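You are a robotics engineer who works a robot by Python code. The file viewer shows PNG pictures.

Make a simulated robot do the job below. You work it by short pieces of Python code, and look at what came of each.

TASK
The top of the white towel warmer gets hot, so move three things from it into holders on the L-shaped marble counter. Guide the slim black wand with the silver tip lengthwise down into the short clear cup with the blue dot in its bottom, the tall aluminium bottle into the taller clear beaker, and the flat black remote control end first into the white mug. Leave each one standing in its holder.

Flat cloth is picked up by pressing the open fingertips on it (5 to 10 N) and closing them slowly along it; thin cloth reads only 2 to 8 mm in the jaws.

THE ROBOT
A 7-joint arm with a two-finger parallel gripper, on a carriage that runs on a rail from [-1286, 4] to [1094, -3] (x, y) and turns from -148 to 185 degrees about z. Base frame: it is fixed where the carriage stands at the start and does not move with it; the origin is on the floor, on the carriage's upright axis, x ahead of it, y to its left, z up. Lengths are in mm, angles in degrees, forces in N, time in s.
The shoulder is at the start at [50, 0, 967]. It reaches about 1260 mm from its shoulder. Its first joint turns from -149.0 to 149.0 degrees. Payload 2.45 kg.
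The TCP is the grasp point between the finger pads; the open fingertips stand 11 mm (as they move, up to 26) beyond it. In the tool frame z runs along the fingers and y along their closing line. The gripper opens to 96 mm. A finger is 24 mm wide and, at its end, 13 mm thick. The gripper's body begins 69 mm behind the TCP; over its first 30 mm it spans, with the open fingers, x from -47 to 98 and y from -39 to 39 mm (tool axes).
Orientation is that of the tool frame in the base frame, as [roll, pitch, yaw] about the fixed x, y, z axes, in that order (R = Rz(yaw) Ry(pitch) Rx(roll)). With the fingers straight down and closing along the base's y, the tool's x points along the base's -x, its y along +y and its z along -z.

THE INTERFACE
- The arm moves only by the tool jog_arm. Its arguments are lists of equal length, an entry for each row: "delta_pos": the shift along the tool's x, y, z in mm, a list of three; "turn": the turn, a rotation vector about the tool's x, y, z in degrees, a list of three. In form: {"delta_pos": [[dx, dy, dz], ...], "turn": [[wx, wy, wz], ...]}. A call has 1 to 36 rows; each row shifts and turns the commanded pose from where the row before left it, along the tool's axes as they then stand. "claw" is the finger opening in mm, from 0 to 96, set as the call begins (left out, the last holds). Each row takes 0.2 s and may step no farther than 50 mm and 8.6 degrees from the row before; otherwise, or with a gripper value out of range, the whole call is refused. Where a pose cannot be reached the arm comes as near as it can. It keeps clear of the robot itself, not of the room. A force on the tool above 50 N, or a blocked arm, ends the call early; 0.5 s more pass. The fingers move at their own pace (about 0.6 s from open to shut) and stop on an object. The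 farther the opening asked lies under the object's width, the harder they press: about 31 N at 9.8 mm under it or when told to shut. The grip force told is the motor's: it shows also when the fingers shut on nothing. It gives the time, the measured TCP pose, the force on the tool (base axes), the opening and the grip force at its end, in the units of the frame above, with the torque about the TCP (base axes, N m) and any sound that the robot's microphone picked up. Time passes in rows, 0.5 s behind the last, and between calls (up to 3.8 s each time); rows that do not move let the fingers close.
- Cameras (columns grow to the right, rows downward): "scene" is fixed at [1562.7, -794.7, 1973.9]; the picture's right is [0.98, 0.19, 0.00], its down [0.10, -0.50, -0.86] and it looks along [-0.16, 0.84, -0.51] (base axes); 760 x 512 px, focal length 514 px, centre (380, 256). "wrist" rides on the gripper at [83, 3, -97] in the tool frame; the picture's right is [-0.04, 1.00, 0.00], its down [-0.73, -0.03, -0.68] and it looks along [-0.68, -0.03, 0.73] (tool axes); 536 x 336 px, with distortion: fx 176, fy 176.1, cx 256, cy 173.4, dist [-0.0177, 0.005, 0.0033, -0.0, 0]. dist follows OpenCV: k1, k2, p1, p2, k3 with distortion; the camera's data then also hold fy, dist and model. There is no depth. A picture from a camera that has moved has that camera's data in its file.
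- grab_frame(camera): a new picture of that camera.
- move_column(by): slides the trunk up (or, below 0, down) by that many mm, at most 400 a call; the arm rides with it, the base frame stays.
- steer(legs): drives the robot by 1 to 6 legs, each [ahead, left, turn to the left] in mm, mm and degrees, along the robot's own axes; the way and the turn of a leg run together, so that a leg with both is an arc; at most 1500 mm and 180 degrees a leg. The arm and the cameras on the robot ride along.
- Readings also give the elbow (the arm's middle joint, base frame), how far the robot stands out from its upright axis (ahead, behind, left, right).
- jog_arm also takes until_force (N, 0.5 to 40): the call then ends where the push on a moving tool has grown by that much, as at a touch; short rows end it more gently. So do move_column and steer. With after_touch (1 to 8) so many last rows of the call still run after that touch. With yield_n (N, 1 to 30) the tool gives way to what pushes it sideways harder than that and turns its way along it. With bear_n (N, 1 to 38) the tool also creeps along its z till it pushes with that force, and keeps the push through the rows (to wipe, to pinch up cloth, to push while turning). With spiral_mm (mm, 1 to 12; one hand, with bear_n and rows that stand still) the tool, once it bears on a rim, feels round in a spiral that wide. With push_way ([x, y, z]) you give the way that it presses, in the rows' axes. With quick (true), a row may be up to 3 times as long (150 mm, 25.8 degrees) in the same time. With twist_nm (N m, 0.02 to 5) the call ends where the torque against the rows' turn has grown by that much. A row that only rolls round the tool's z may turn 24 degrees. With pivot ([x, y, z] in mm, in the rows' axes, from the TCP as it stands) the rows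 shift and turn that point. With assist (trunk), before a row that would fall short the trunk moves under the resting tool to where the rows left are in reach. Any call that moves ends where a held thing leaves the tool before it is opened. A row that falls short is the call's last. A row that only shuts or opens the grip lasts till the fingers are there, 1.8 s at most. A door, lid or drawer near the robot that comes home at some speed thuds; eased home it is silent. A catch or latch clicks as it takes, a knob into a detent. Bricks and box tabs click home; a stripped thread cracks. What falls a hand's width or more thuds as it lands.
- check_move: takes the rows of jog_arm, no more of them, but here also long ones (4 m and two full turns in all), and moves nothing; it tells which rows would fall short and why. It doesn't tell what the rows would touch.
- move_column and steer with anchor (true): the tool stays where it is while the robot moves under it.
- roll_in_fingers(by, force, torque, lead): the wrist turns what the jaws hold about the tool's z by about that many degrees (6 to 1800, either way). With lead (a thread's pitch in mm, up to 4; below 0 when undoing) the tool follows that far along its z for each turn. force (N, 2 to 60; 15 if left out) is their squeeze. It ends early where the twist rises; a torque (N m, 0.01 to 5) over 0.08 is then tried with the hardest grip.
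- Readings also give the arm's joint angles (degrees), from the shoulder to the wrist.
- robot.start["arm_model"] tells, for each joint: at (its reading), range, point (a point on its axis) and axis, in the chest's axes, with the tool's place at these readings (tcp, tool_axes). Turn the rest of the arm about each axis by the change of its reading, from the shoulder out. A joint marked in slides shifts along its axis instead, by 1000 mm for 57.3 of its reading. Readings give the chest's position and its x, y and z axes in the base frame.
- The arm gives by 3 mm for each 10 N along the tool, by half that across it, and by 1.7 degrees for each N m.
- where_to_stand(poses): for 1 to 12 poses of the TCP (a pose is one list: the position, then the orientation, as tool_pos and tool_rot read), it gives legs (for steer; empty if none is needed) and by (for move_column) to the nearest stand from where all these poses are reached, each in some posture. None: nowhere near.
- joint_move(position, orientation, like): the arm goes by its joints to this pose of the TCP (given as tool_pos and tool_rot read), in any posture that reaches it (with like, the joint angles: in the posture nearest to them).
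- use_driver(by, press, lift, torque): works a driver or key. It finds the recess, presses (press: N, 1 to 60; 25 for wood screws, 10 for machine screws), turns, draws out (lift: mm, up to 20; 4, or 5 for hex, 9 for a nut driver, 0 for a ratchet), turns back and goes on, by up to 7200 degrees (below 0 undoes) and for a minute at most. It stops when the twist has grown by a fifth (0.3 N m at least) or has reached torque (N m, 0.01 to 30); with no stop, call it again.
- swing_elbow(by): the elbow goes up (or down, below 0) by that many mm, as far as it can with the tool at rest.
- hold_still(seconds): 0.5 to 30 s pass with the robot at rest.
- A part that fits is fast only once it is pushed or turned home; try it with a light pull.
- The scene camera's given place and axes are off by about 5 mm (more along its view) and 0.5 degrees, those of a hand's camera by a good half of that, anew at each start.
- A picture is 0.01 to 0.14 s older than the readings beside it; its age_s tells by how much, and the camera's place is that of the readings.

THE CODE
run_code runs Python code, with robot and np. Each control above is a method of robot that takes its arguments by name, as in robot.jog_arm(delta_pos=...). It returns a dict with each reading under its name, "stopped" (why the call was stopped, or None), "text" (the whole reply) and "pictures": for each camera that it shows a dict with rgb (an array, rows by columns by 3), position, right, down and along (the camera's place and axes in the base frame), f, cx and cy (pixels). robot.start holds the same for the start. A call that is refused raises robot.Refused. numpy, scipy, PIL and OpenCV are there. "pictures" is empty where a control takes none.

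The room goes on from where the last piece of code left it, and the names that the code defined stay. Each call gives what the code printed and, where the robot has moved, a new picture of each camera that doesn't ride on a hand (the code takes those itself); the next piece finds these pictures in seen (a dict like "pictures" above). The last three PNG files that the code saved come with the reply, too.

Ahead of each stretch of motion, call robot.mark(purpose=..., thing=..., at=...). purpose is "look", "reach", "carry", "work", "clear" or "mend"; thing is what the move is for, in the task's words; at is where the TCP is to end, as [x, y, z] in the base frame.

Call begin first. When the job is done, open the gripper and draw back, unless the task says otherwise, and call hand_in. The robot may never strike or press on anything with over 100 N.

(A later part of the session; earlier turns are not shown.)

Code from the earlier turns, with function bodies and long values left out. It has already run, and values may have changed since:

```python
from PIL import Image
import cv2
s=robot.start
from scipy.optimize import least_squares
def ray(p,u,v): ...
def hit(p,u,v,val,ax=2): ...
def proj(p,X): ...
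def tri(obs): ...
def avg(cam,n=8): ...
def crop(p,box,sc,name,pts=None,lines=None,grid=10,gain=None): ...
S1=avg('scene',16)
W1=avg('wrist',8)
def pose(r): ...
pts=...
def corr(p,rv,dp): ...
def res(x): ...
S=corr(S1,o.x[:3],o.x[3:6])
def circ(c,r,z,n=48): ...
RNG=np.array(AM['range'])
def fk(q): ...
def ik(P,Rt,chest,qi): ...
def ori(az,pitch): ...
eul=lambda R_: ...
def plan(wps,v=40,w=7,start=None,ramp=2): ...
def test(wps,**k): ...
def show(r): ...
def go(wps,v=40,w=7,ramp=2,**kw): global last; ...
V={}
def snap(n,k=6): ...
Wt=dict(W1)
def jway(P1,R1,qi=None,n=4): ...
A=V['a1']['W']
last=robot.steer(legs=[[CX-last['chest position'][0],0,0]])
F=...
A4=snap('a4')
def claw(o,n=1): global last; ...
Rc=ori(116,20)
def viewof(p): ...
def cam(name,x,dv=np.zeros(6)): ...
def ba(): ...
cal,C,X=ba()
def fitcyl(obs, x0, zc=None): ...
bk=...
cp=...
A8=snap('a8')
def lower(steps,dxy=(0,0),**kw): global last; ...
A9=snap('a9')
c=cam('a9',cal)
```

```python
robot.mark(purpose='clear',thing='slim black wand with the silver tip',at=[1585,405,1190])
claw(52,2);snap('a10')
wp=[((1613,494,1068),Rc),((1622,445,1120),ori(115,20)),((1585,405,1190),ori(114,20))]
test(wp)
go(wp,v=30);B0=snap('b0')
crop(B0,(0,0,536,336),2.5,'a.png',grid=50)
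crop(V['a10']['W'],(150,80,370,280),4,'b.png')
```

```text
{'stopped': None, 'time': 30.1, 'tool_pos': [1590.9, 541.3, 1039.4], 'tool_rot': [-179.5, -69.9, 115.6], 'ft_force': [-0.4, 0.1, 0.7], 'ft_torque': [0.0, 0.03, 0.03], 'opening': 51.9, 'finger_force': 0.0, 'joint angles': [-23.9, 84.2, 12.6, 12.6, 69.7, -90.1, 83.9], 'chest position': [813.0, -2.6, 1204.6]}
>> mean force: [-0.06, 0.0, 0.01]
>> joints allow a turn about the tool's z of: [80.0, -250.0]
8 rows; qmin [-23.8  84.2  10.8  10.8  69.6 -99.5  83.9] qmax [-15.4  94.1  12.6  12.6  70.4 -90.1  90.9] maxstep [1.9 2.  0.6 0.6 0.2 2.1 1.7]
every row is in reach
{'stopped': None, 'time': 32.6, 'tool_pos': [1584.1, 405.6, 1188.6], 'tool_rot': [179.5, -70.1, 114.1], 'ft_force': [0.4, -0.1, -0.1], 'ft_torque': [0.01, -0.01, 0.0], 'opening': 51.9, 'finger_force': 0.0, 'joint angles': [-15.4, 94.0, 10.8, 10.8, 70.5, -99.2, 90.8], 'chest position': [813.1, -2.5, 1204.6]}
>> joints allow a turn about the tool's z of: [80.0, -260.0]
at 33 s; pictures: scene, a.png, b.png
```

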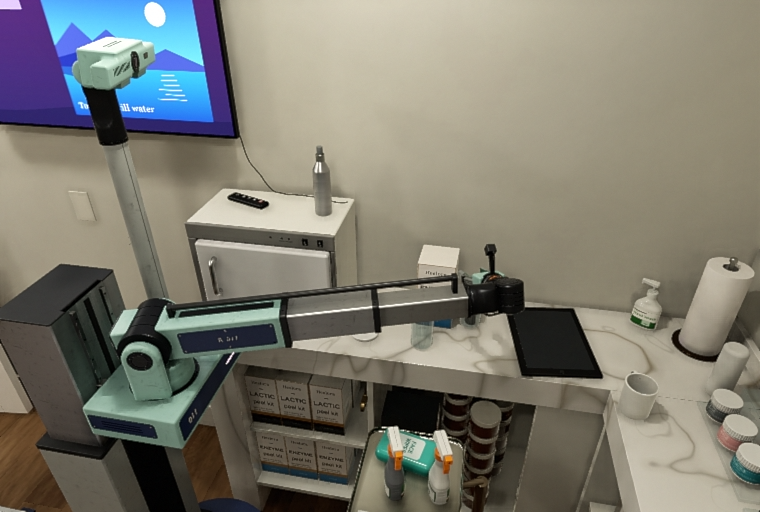

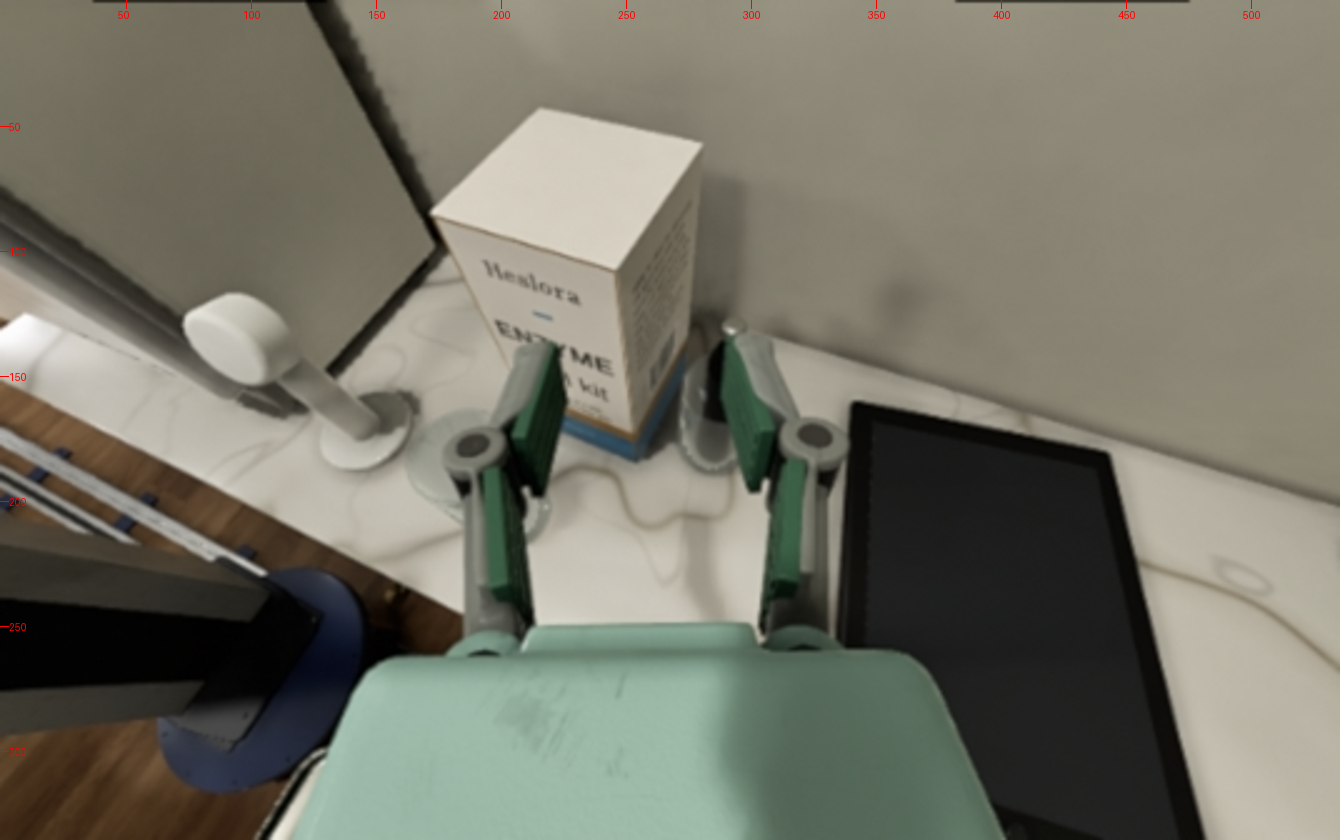

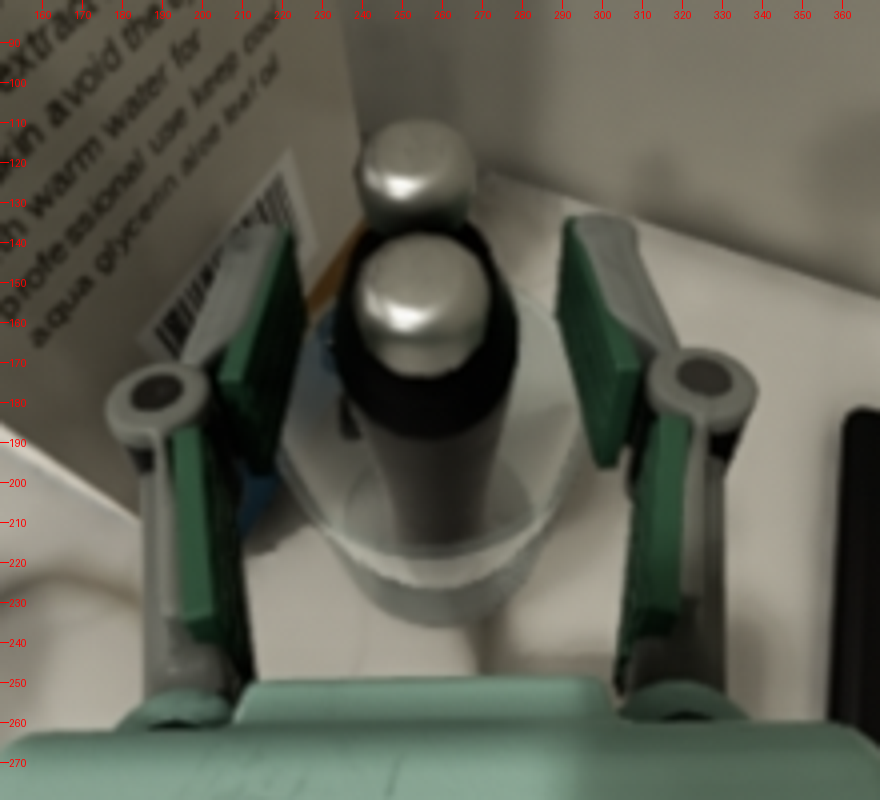

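```python
Rb=ori(100,20);Gb=np.array([1117.4,552,1446])
robot.mark(purpose='reach',thing='tall aluminium bottle',at=Gb.tolist())
w1=[((1458,388,1285),ori(112,20))]
w2=[((1290,395,1410),ori(108,20)),((1165,430,1465),ori(103,20)),(Gb-62*Rb[:,2],Rb)]
test(w1+w2+[(Gb,Rb)])
go(w1,ramp=1);B1=snap('b1')
go(w2,claw=62);B2=snap('b2')
c=cam('b1',cal)
crop(B1,(220,190,300,255),14,'a.png',gain=(80,220))
c=cam('b2',cal)
crop(B2,(150,20,370,270),4.5,'b.png',lines=[proj(c,circ(Gb,r,z)) for r,z in [(25,1266),(25,1405),(13,1432),(13,1454),(9,1477)]])
```

```text
19 rows; qmin [-50.7  94.    2.    2.   48.5 -99.4  90.8] qmax [-15.4 129.2  10.7  10.7  71.5 -71.9 139.4] maxstep [5.5 3.1 0.8 0.8 4.9 4.7 4.3]
every row is in reach
{'stopped': None, 'time': 34.0, 'tool_pos': [1458.2, 387.6, 1286.8], 'tool_rot': [-179.1, -69.7, 111.5], 'ft_force': [0.4, 1.1, -0.2], 'ft_torque': [0.0, -0.01, 0.01], 'opening': 51.9, 'finger_force': 0.0, 'joint angles': [-16.7, 102.6, 7.5, 7.5, 71.3, -99.6, 100.3], 'chest position': [813.1, -2.6, 1204.6]}
>> joints allow a turn about the tool's z of: [70.0, -270.0]
{'stopped': None, 'time': 37.1, 'tool_pos': [1127.7, 492.8, 1466.8], 'tool_rot': [179.9, -70.4, 100.0], 'ft_force': [-0.9, 0.1, 0.3], 'ft_torque': [0.0, 0.01, 0.0], 'opening': 62.0, 'finger_force': 0.1, 'joint angles': [-44.5, 128.6, 2.2, 2.2, 52.4, -78.0, 138.9], 'chest position': [813.0, -2.6, 1204.6]}
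>> joints allow a turn about the tool's z of: [30.0, -310.0]
at 37 s; pictures: scene, a.png, b.png
```

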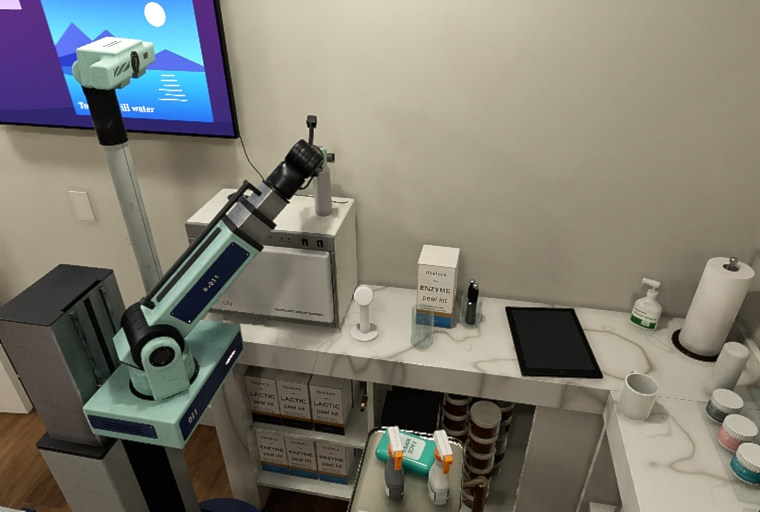

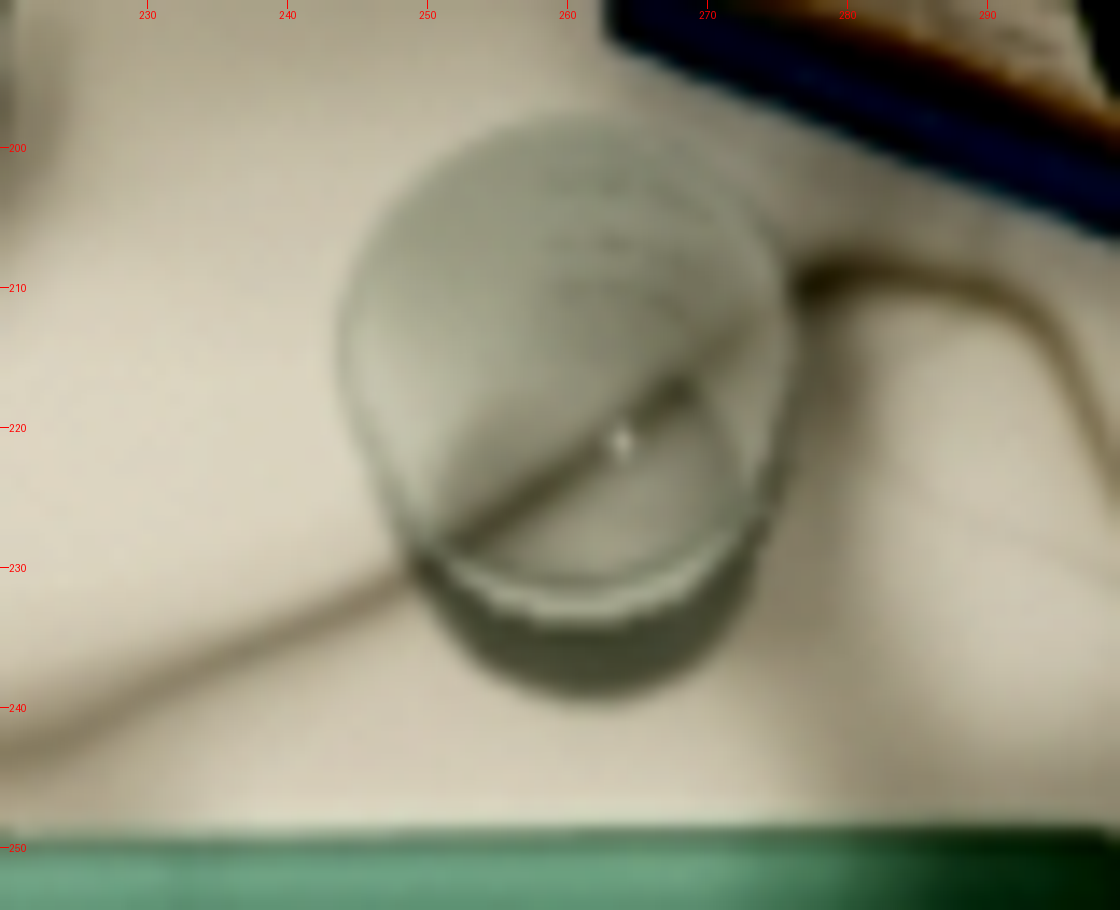

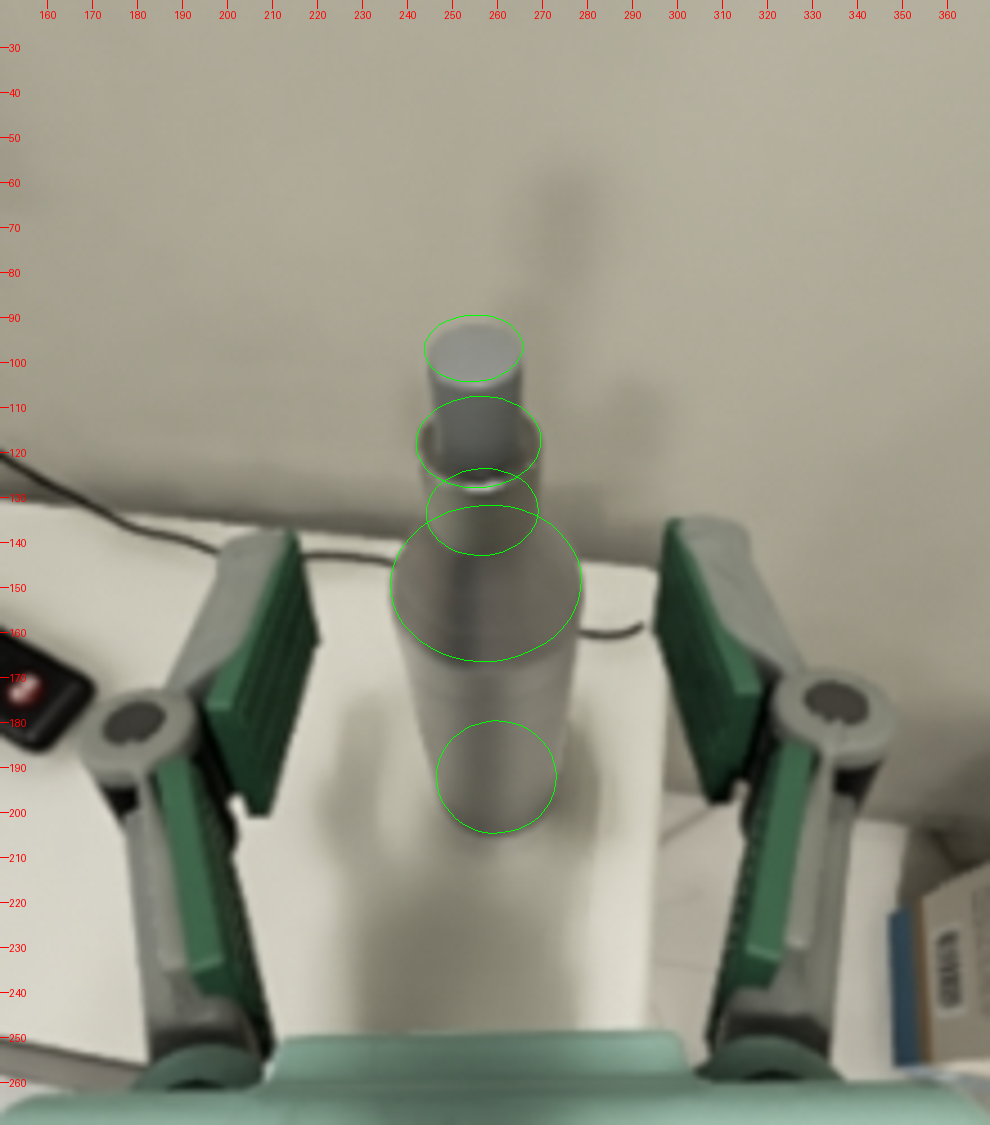

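```python
bk+=[('b1','top',[(243.3,214),(260,197.3),(248,202.8),(271.5,202.5),(276.7,214),(260,231.5)]),('b1','bot',[(261.5,239.8),(253,236.5),(270,236.3),(249.5,231),(273.3,230.5)])]
print('beaker',*fitcyl(bk,[1447,412,33,916,1042],915))
Gb=np.array([1117.5,551.5,1445.5])
go([(Gb,Rb)],v=20,ramp=1);B3=snap('b3')
c=cam('b3',cal)
crop(B3,(170,90,350,270),5,'b.png',lines=[proj(c,circ(Gb,r,z)) for r,z in [(25,1266),(25,1405),(13,1432),(13,1454),(9,1477)]],pts=proj(c,pose(last)[0]))
```

```text
beaker [1448.   410.8   33.4  917.3 1044.5] [ 0.2  0.4 -0.  -0.6 -0.4  0.2  0.  -1.6  1.1  1.   0.3  0.8  0.1  0.2
 -0.9  0.5  0.3 -0.   0.5  0.2  0.   0.1 -0.9 -0.3 -0.3 -0.1  0.1 -0.2
  0.1 -0.3  0.3 -0.2  1.1]
{'stopped': None, 'time': 38.6, 'tool_pos': [1116.5, 552.9, 1447.7], 'tool_rot': [179.8, -69.9, 100.1], 'ft_force': [-0.5, -0.6, 0.2], 'ft_torque': [-0.01, 0.0, 0.01], 'opening': 62.0, 'finger_force': 0.0, 'joint angles': [-50.8, 124.6, 2.8, 2.8, 48.3, -71.9, 139.0], 'chest position': [813.0, -2.5, 1204.6]}
>> joints allow a turn about the tool's z of: [30.0, -310.0]
at 39 s; pictures: scene, b.png
```

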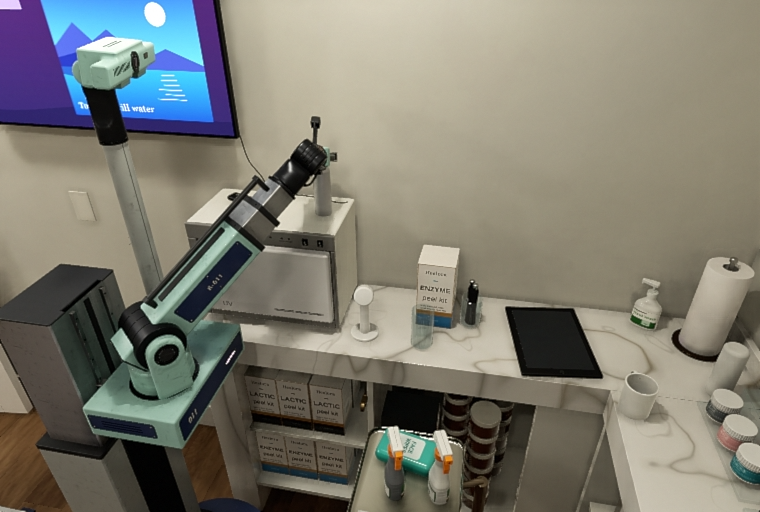

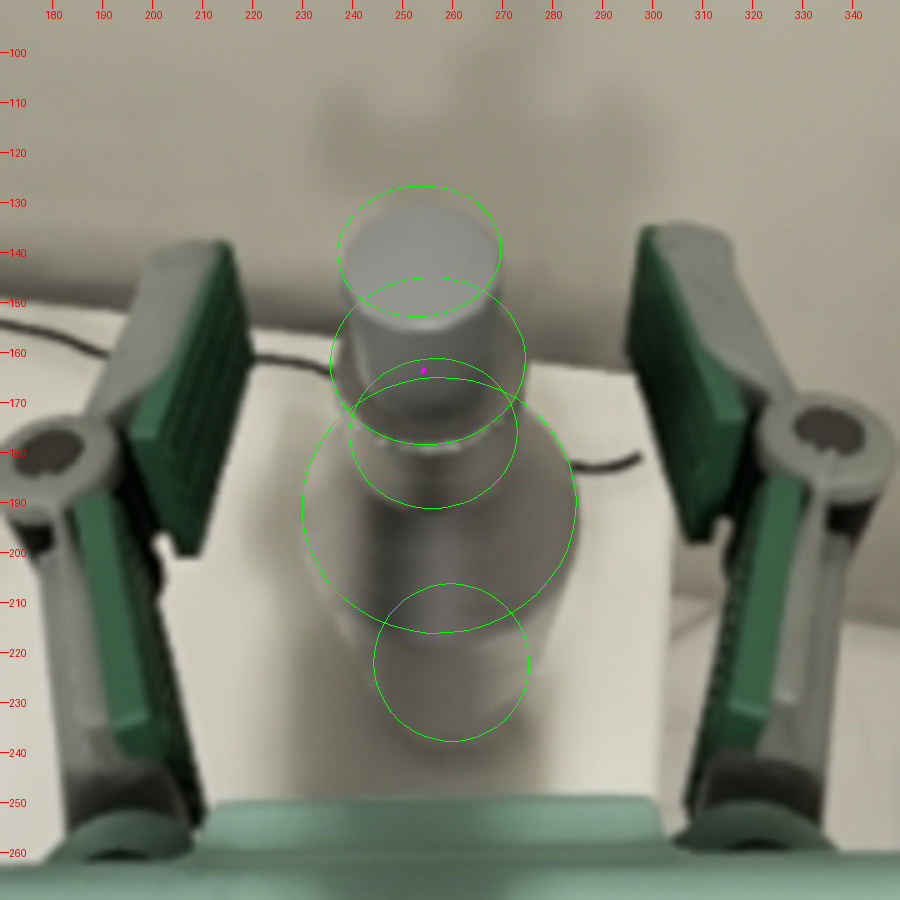

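```python
P_,R_=pose(last)
last=robot.jog_arm(delta_pos=[(np.array([-.5,-1,-2.])@R_).tolist(),[0,0,0],[0,0,0]],turn=[[0,0,0]]*3,claw=12);show(last)
B4=snap('b4');crop(B4,(170,90,350,270),5,'b.png')
crop(B1,(130,60,460,270),4,'a.png')
crop(B0,(150,30,460,230),4,'c.png')
```

```text
{'stopped': None, 'time': 39.3, 'tool_pos': [1116.0, 551.2, 1445.6], 'tool_rot': [179.8, -70.0, 100.1], 'ft_force': [-0.9, 0.6, 3.6], 'ft_torque': [-0.01, 0.05, -0.03], 'opening': 24.7, 'finger_force': 30.6, 'joint angles': [-50.8, 124.6, 2.7, 2.7, 48.4, -71.8, 138.9], 'chest position': [812.9, -2.7, 1204.7]}
>> mean force: [0.46, 0.99, 1.93]
>> joints allow a turn about the tool's z of: [30.0, -310.0]
at 39 s; pictures: scene, b.png, a.png, c.png
```

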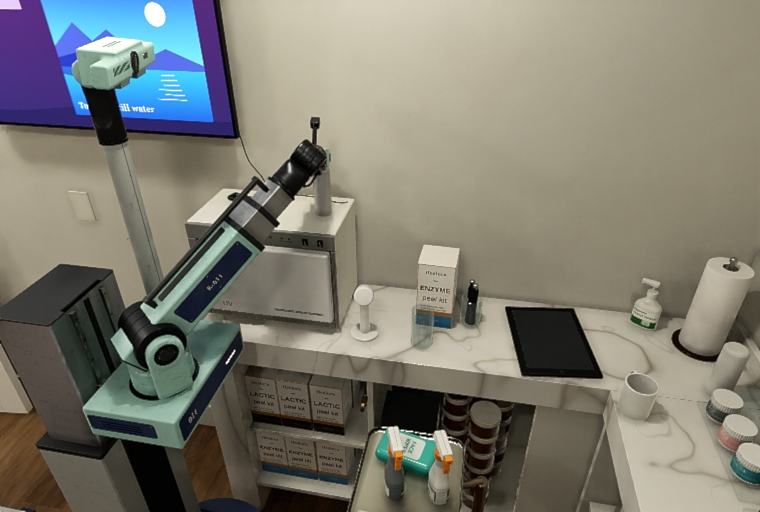

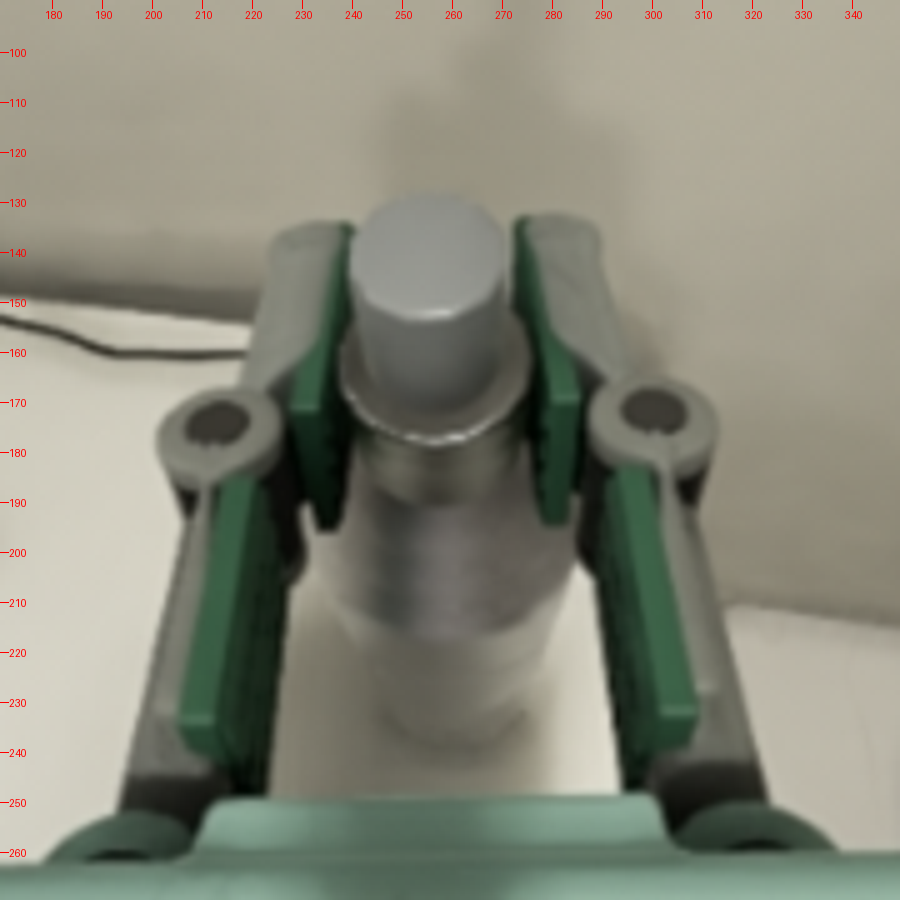

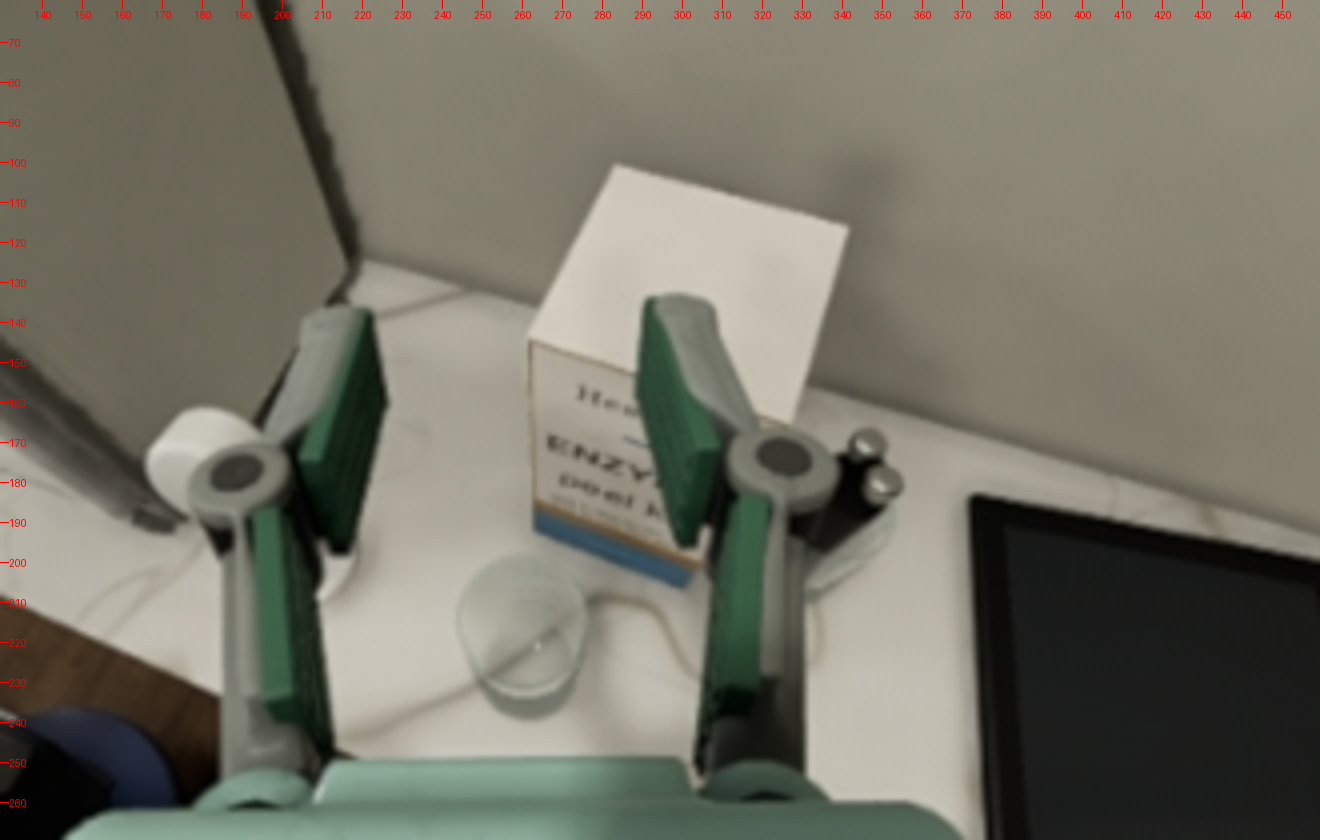

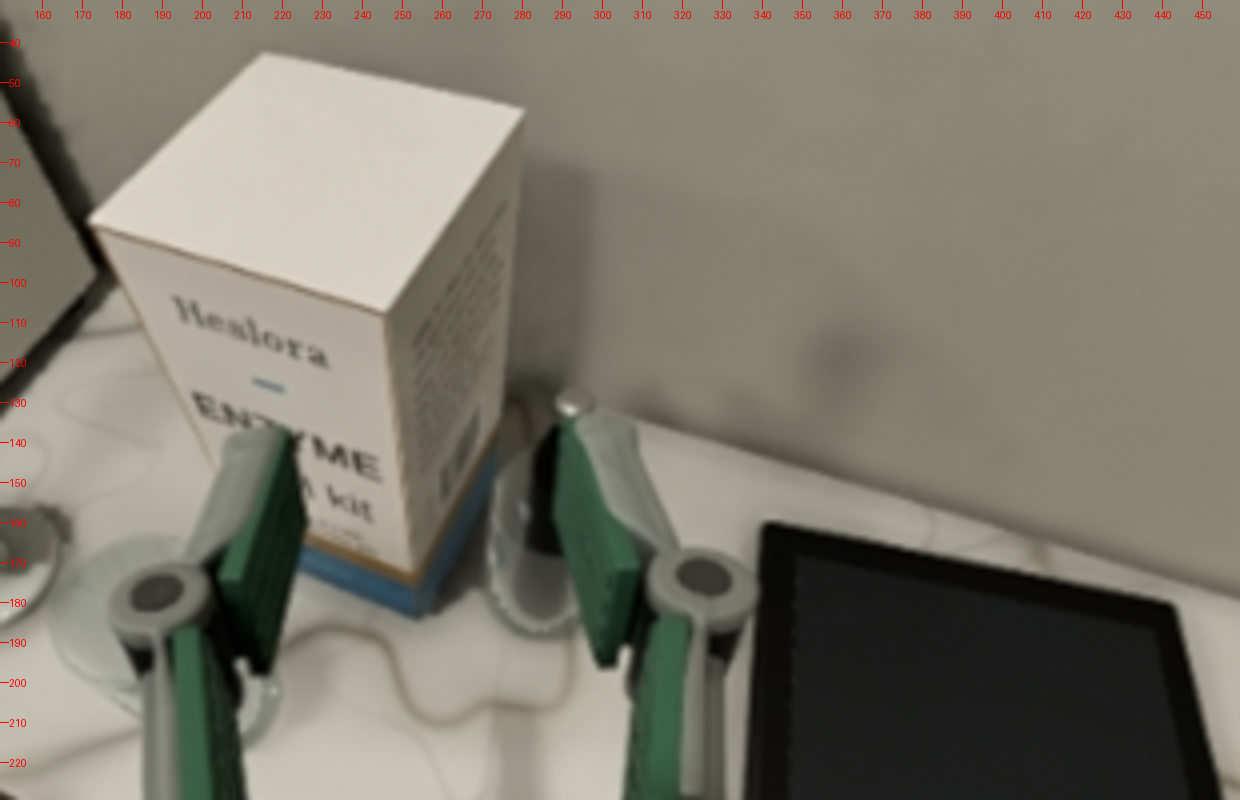

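```python
F['boxbl']+=[(B1,283,100.2),(B0,215.3,42.3)];F['boxbr']+=[(B1,341.7,116),(B0,280.7,56.6)]
F['boxfl']+=[(B1,261,143.5),(B0,171.3,84.3)];F['boxfr']+=[(B0,246,107.5)]
F['boxfr0']+=[(B1,300.5,206.7),(B0,254.2,184.3)];F['boxfl0']=[(B1,262.7,192),(S,415.3,323.5)]
F['tabbl']+=[(B1,371.7,182.3),(B0,339.7,159.3)];F['tabbr']+=[(B0,443,180)]
SYM=[((212.8,174),(300.2,171.8)),((179.2,180),(335.3,175.8)),((212,232.7),(301.6,230.8)),((240,134),(272,133))]
def ba():
    names=sorted({viewof(o[0]) for ob in F.values() for o in ob}-{'S'});keys=list(F)
    X0=np.array([tri(F[k])[0] for k in keys]);n=len(names)
    obs=[(i,viewof(o[0]),o[1],o[2]) for i,k in enumerate(keys) for o in F[k]]
    def f(x):
        dv=x[12:12+6*n].reshape(-1,6);X=x[12+6*n:].reshape(-1,3)
        C={nm:cam(nm,x,dv[j]) for j,nm in enumerate(names)};C['S']=cam('S',x)
        r=[x[:3]/.5,x[3:6]/6,x[6:9]/.3,x[9:12]/3,(dv[:,:3]/.1).ravel(),(dv[:,3:]/.8).ravel()]
        r.append((proj(C['S'],[pts[0],pts[1],pts[4],pts[5]])-np.array([[87,259],[93,259.6],[66.3,275.2],[72.5,275.7]])).ravel()/1.)
        r.append([X[keys.index('cfloor'),2]/2])
        T=corr(Wt,x[6:9],x[9:12])
        for a,b in SYM:r.append([(hit(T,*a,12,0)[1]+hit(T,*b,12,0)[1])/.8])
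        for i,nm,u,v in obs:r.append((proj(C[nm],X[i])-[u,v])/(.4 if nm=='S' else .5))
        return np.concatenate(r)
    o=least_squares(f,np.r_[np.zeros(12+6*n),X0.ravel()],loss='soft_l1')
    x=o.x;dv=x[12:12+6*n].reshape(-1,6)
    C={nm:cam(nm,x,dv[j]) for j,nm in enumerate(names)};C['S']=cam('S',x)
    print('cal',np.round(x[:12],2).tolist(),'rms',np.sqrt(np.mean(o.fun**2)))
    return x[:12],C,dict(zip(keys,x[12+6*n:].reshape(-1,3)))
cal,C,X=ba()
BK,e=fitcyl(bk,[1447,412,33,916,1042],915);print(BK,e)
Rk=ori(68,20)
wp=[((1121,547,1482),Rb),((1260,485,1478),ori(93,20)),((1410,425,1385),ori(77,20)),((BK[0],BK[1],1250),Rk)]
pp,rr,Q=test(wp+[((BK[0],BK[1],1100),Rk)])
if (Q>RNG[:,0]).all() and (Q<RNG[:,1]).all():
    robot.mark(purpose='carry',thing='tall aluminium bottle',at=[BK[0],BK[1],1099])
    go(wp,v=35,ramp=3);B5=snap('b5');c=cam('b5',cal)
    crop(B5,(215,170,305,260),11,'b.png',lines=[proj(c,circ(BK,BK[2],z)) for z in BK[3:]],gain=(40,220))
    crop(B5,(215,170,305,260),11,'c.png',gain=(40,220))
    P_,R_=pose(last)
    crop(V['b5']['S'],(380,215,480,360),8,'a.png',lines=[proj(C['S'],circ(P_,25.3,P_[2]-181))])
```

```text
cal [-0.85, 0.2, 0.13, 0.23, -4.68, 5.07, 0.17, 0.05, -0.04, -1.77, 0.55, 1.76] rms 0.5973796397517354
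[1447.3  410.3   33.4  917.3 1044.5] [ 0.2  0.4 -0.1 -0.7 -0.6  0.3  0.1 -1.5  1.1  1.   0.3  0.9  0.1  0.3
 -0.9  0.5  0.3  0.   0.5  0.2  0.   0.1 -0.7 -0.1 -0.2 -0.1 -0.  -0.3
 -0.  -0.4  0.3 -0.2  1.1]
19 rows; qmin [-50.8  86.8   2.7   2.7  48.3 -77.8 105.5] qmax [-23.8 127.6   4.5   4.5  65.1 -46.2 140.8] maxstep [4.3 4.1 0.4 0.4 3.1 4.2 4.7]
every row is in reach
{'stopped': 'stopped in row 8: the held thing left the tool; the commanded pose is now the measured one', 'time': 41.2, 'tool_pos': [1272.6, 480.6, 1473.2], 'tool_rot': [-179.6, -70.1, 92.0], 'ft_force': [-0.3, -0.3, 0.6], 'ft_torque': [0.0, -0.01, 0.02], 'opening': 11.7, 'finger_force': 0.1, 'joint angles': [-33.8, 124.3, 4.2, 4.2, 55.3, -77.7, 133.9], 'chest position': [813.0, -2.6, 1204.6]}
>> joints allow a turn about the tool's z of: [30.0, -300.0]
>> heard: thud
>> stopped in row 8: the held thing left the tool; the commanded pose is now the measured one
at 42 s; pictures: scene, b.png, c.png, a.png
```

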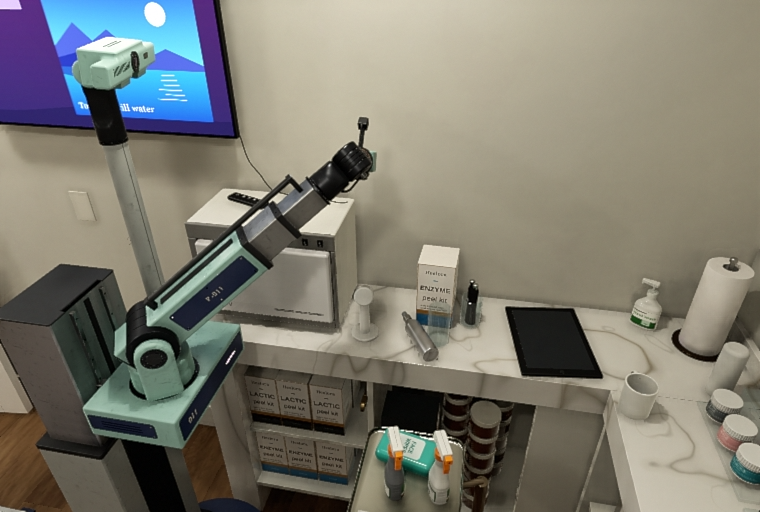

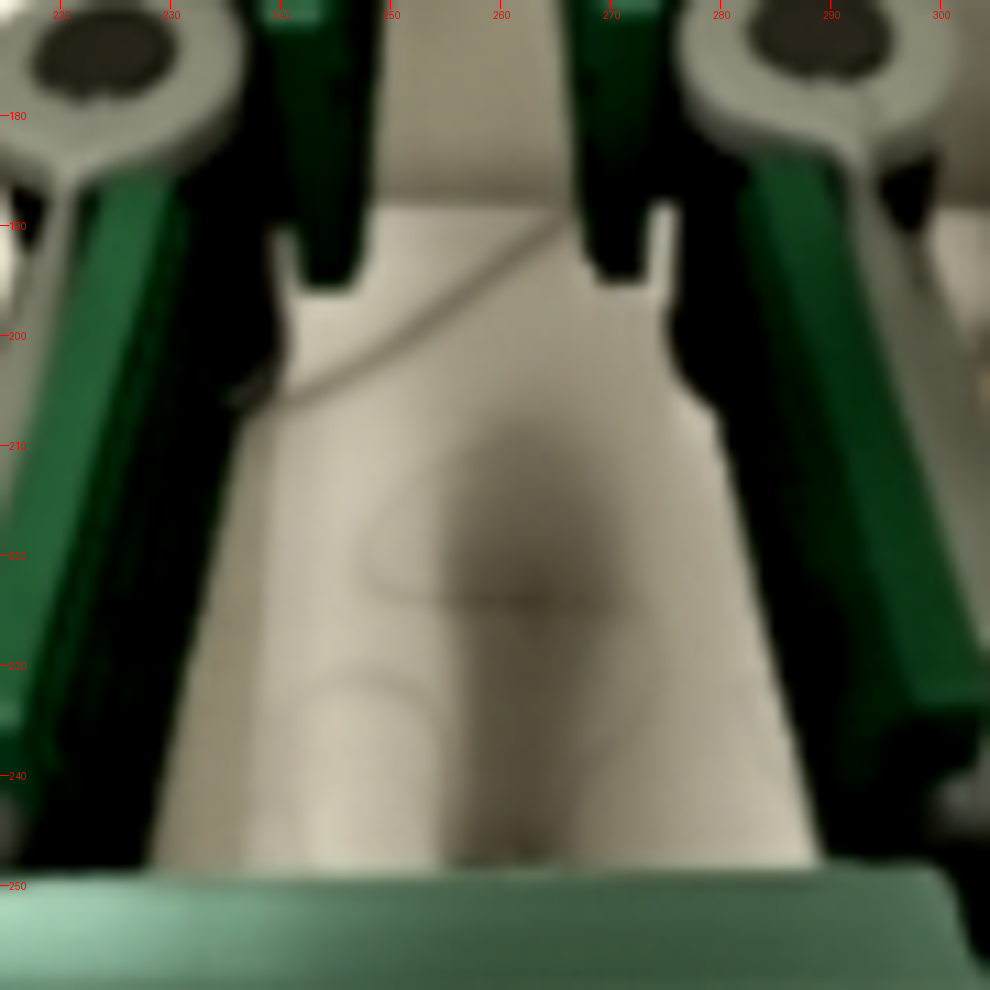

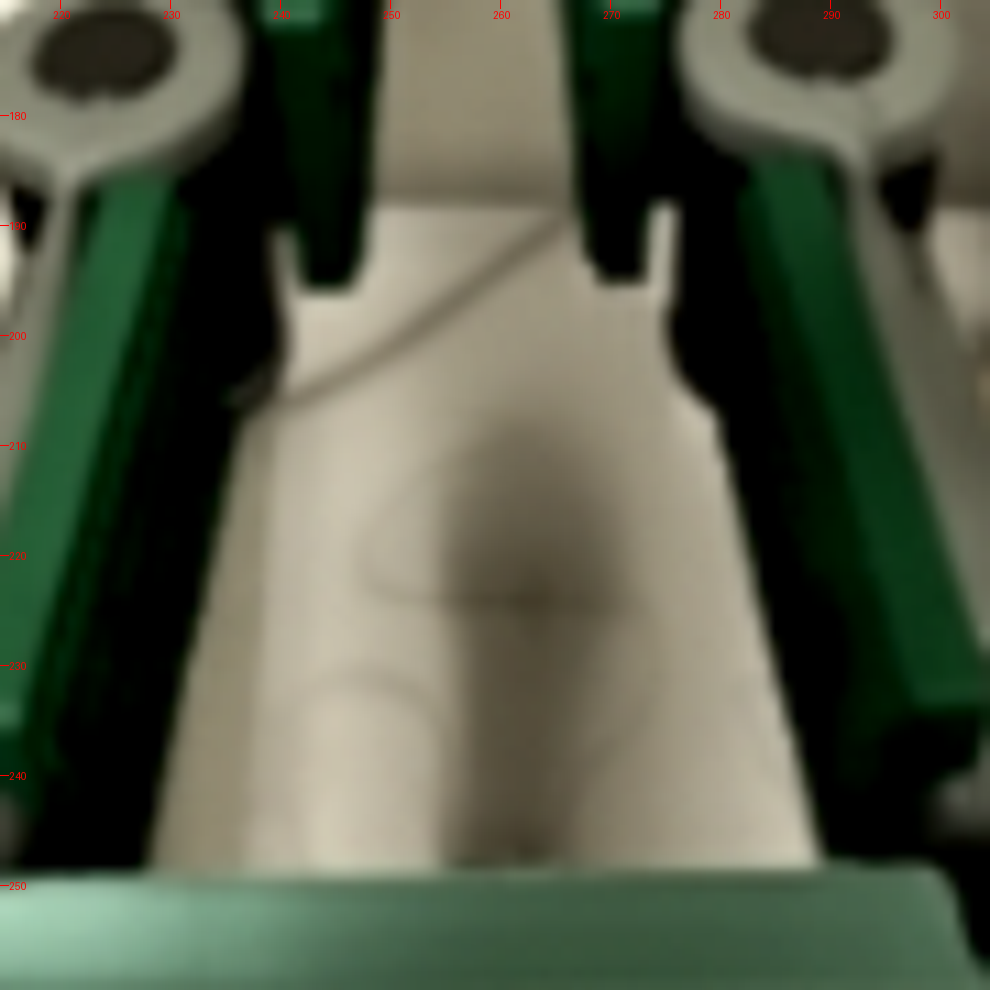

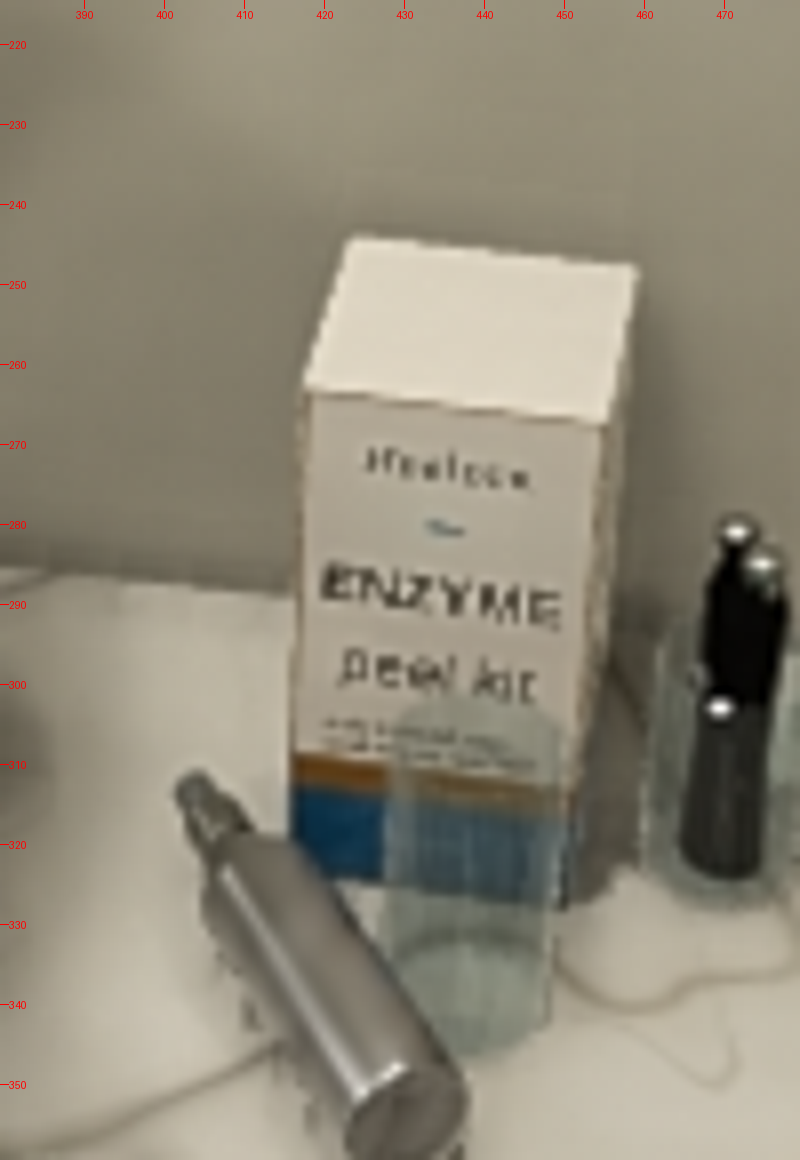

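```python
S2=avg('scene',12);B5=snap('b5')
crop(S2,(330,235,510,385),7,'a.png')
d=np.abs(S2['rgb'].astype(int)-S1['rgb'].astype(int)).clip(0,63).astype(np.uint8)*4
Image.fromarray(d).resize((1520,1024)).save('b.png')
crop(B5,(0,0,536,336),2.5,'c.png',grid=50)
print(np.abs(S2['rgb'].astype(int)-seen['scene']['rgb'])[300:370,390:460].max())
```

```text
3
at 42 s; pictures: a.png, b.png, c.png
```

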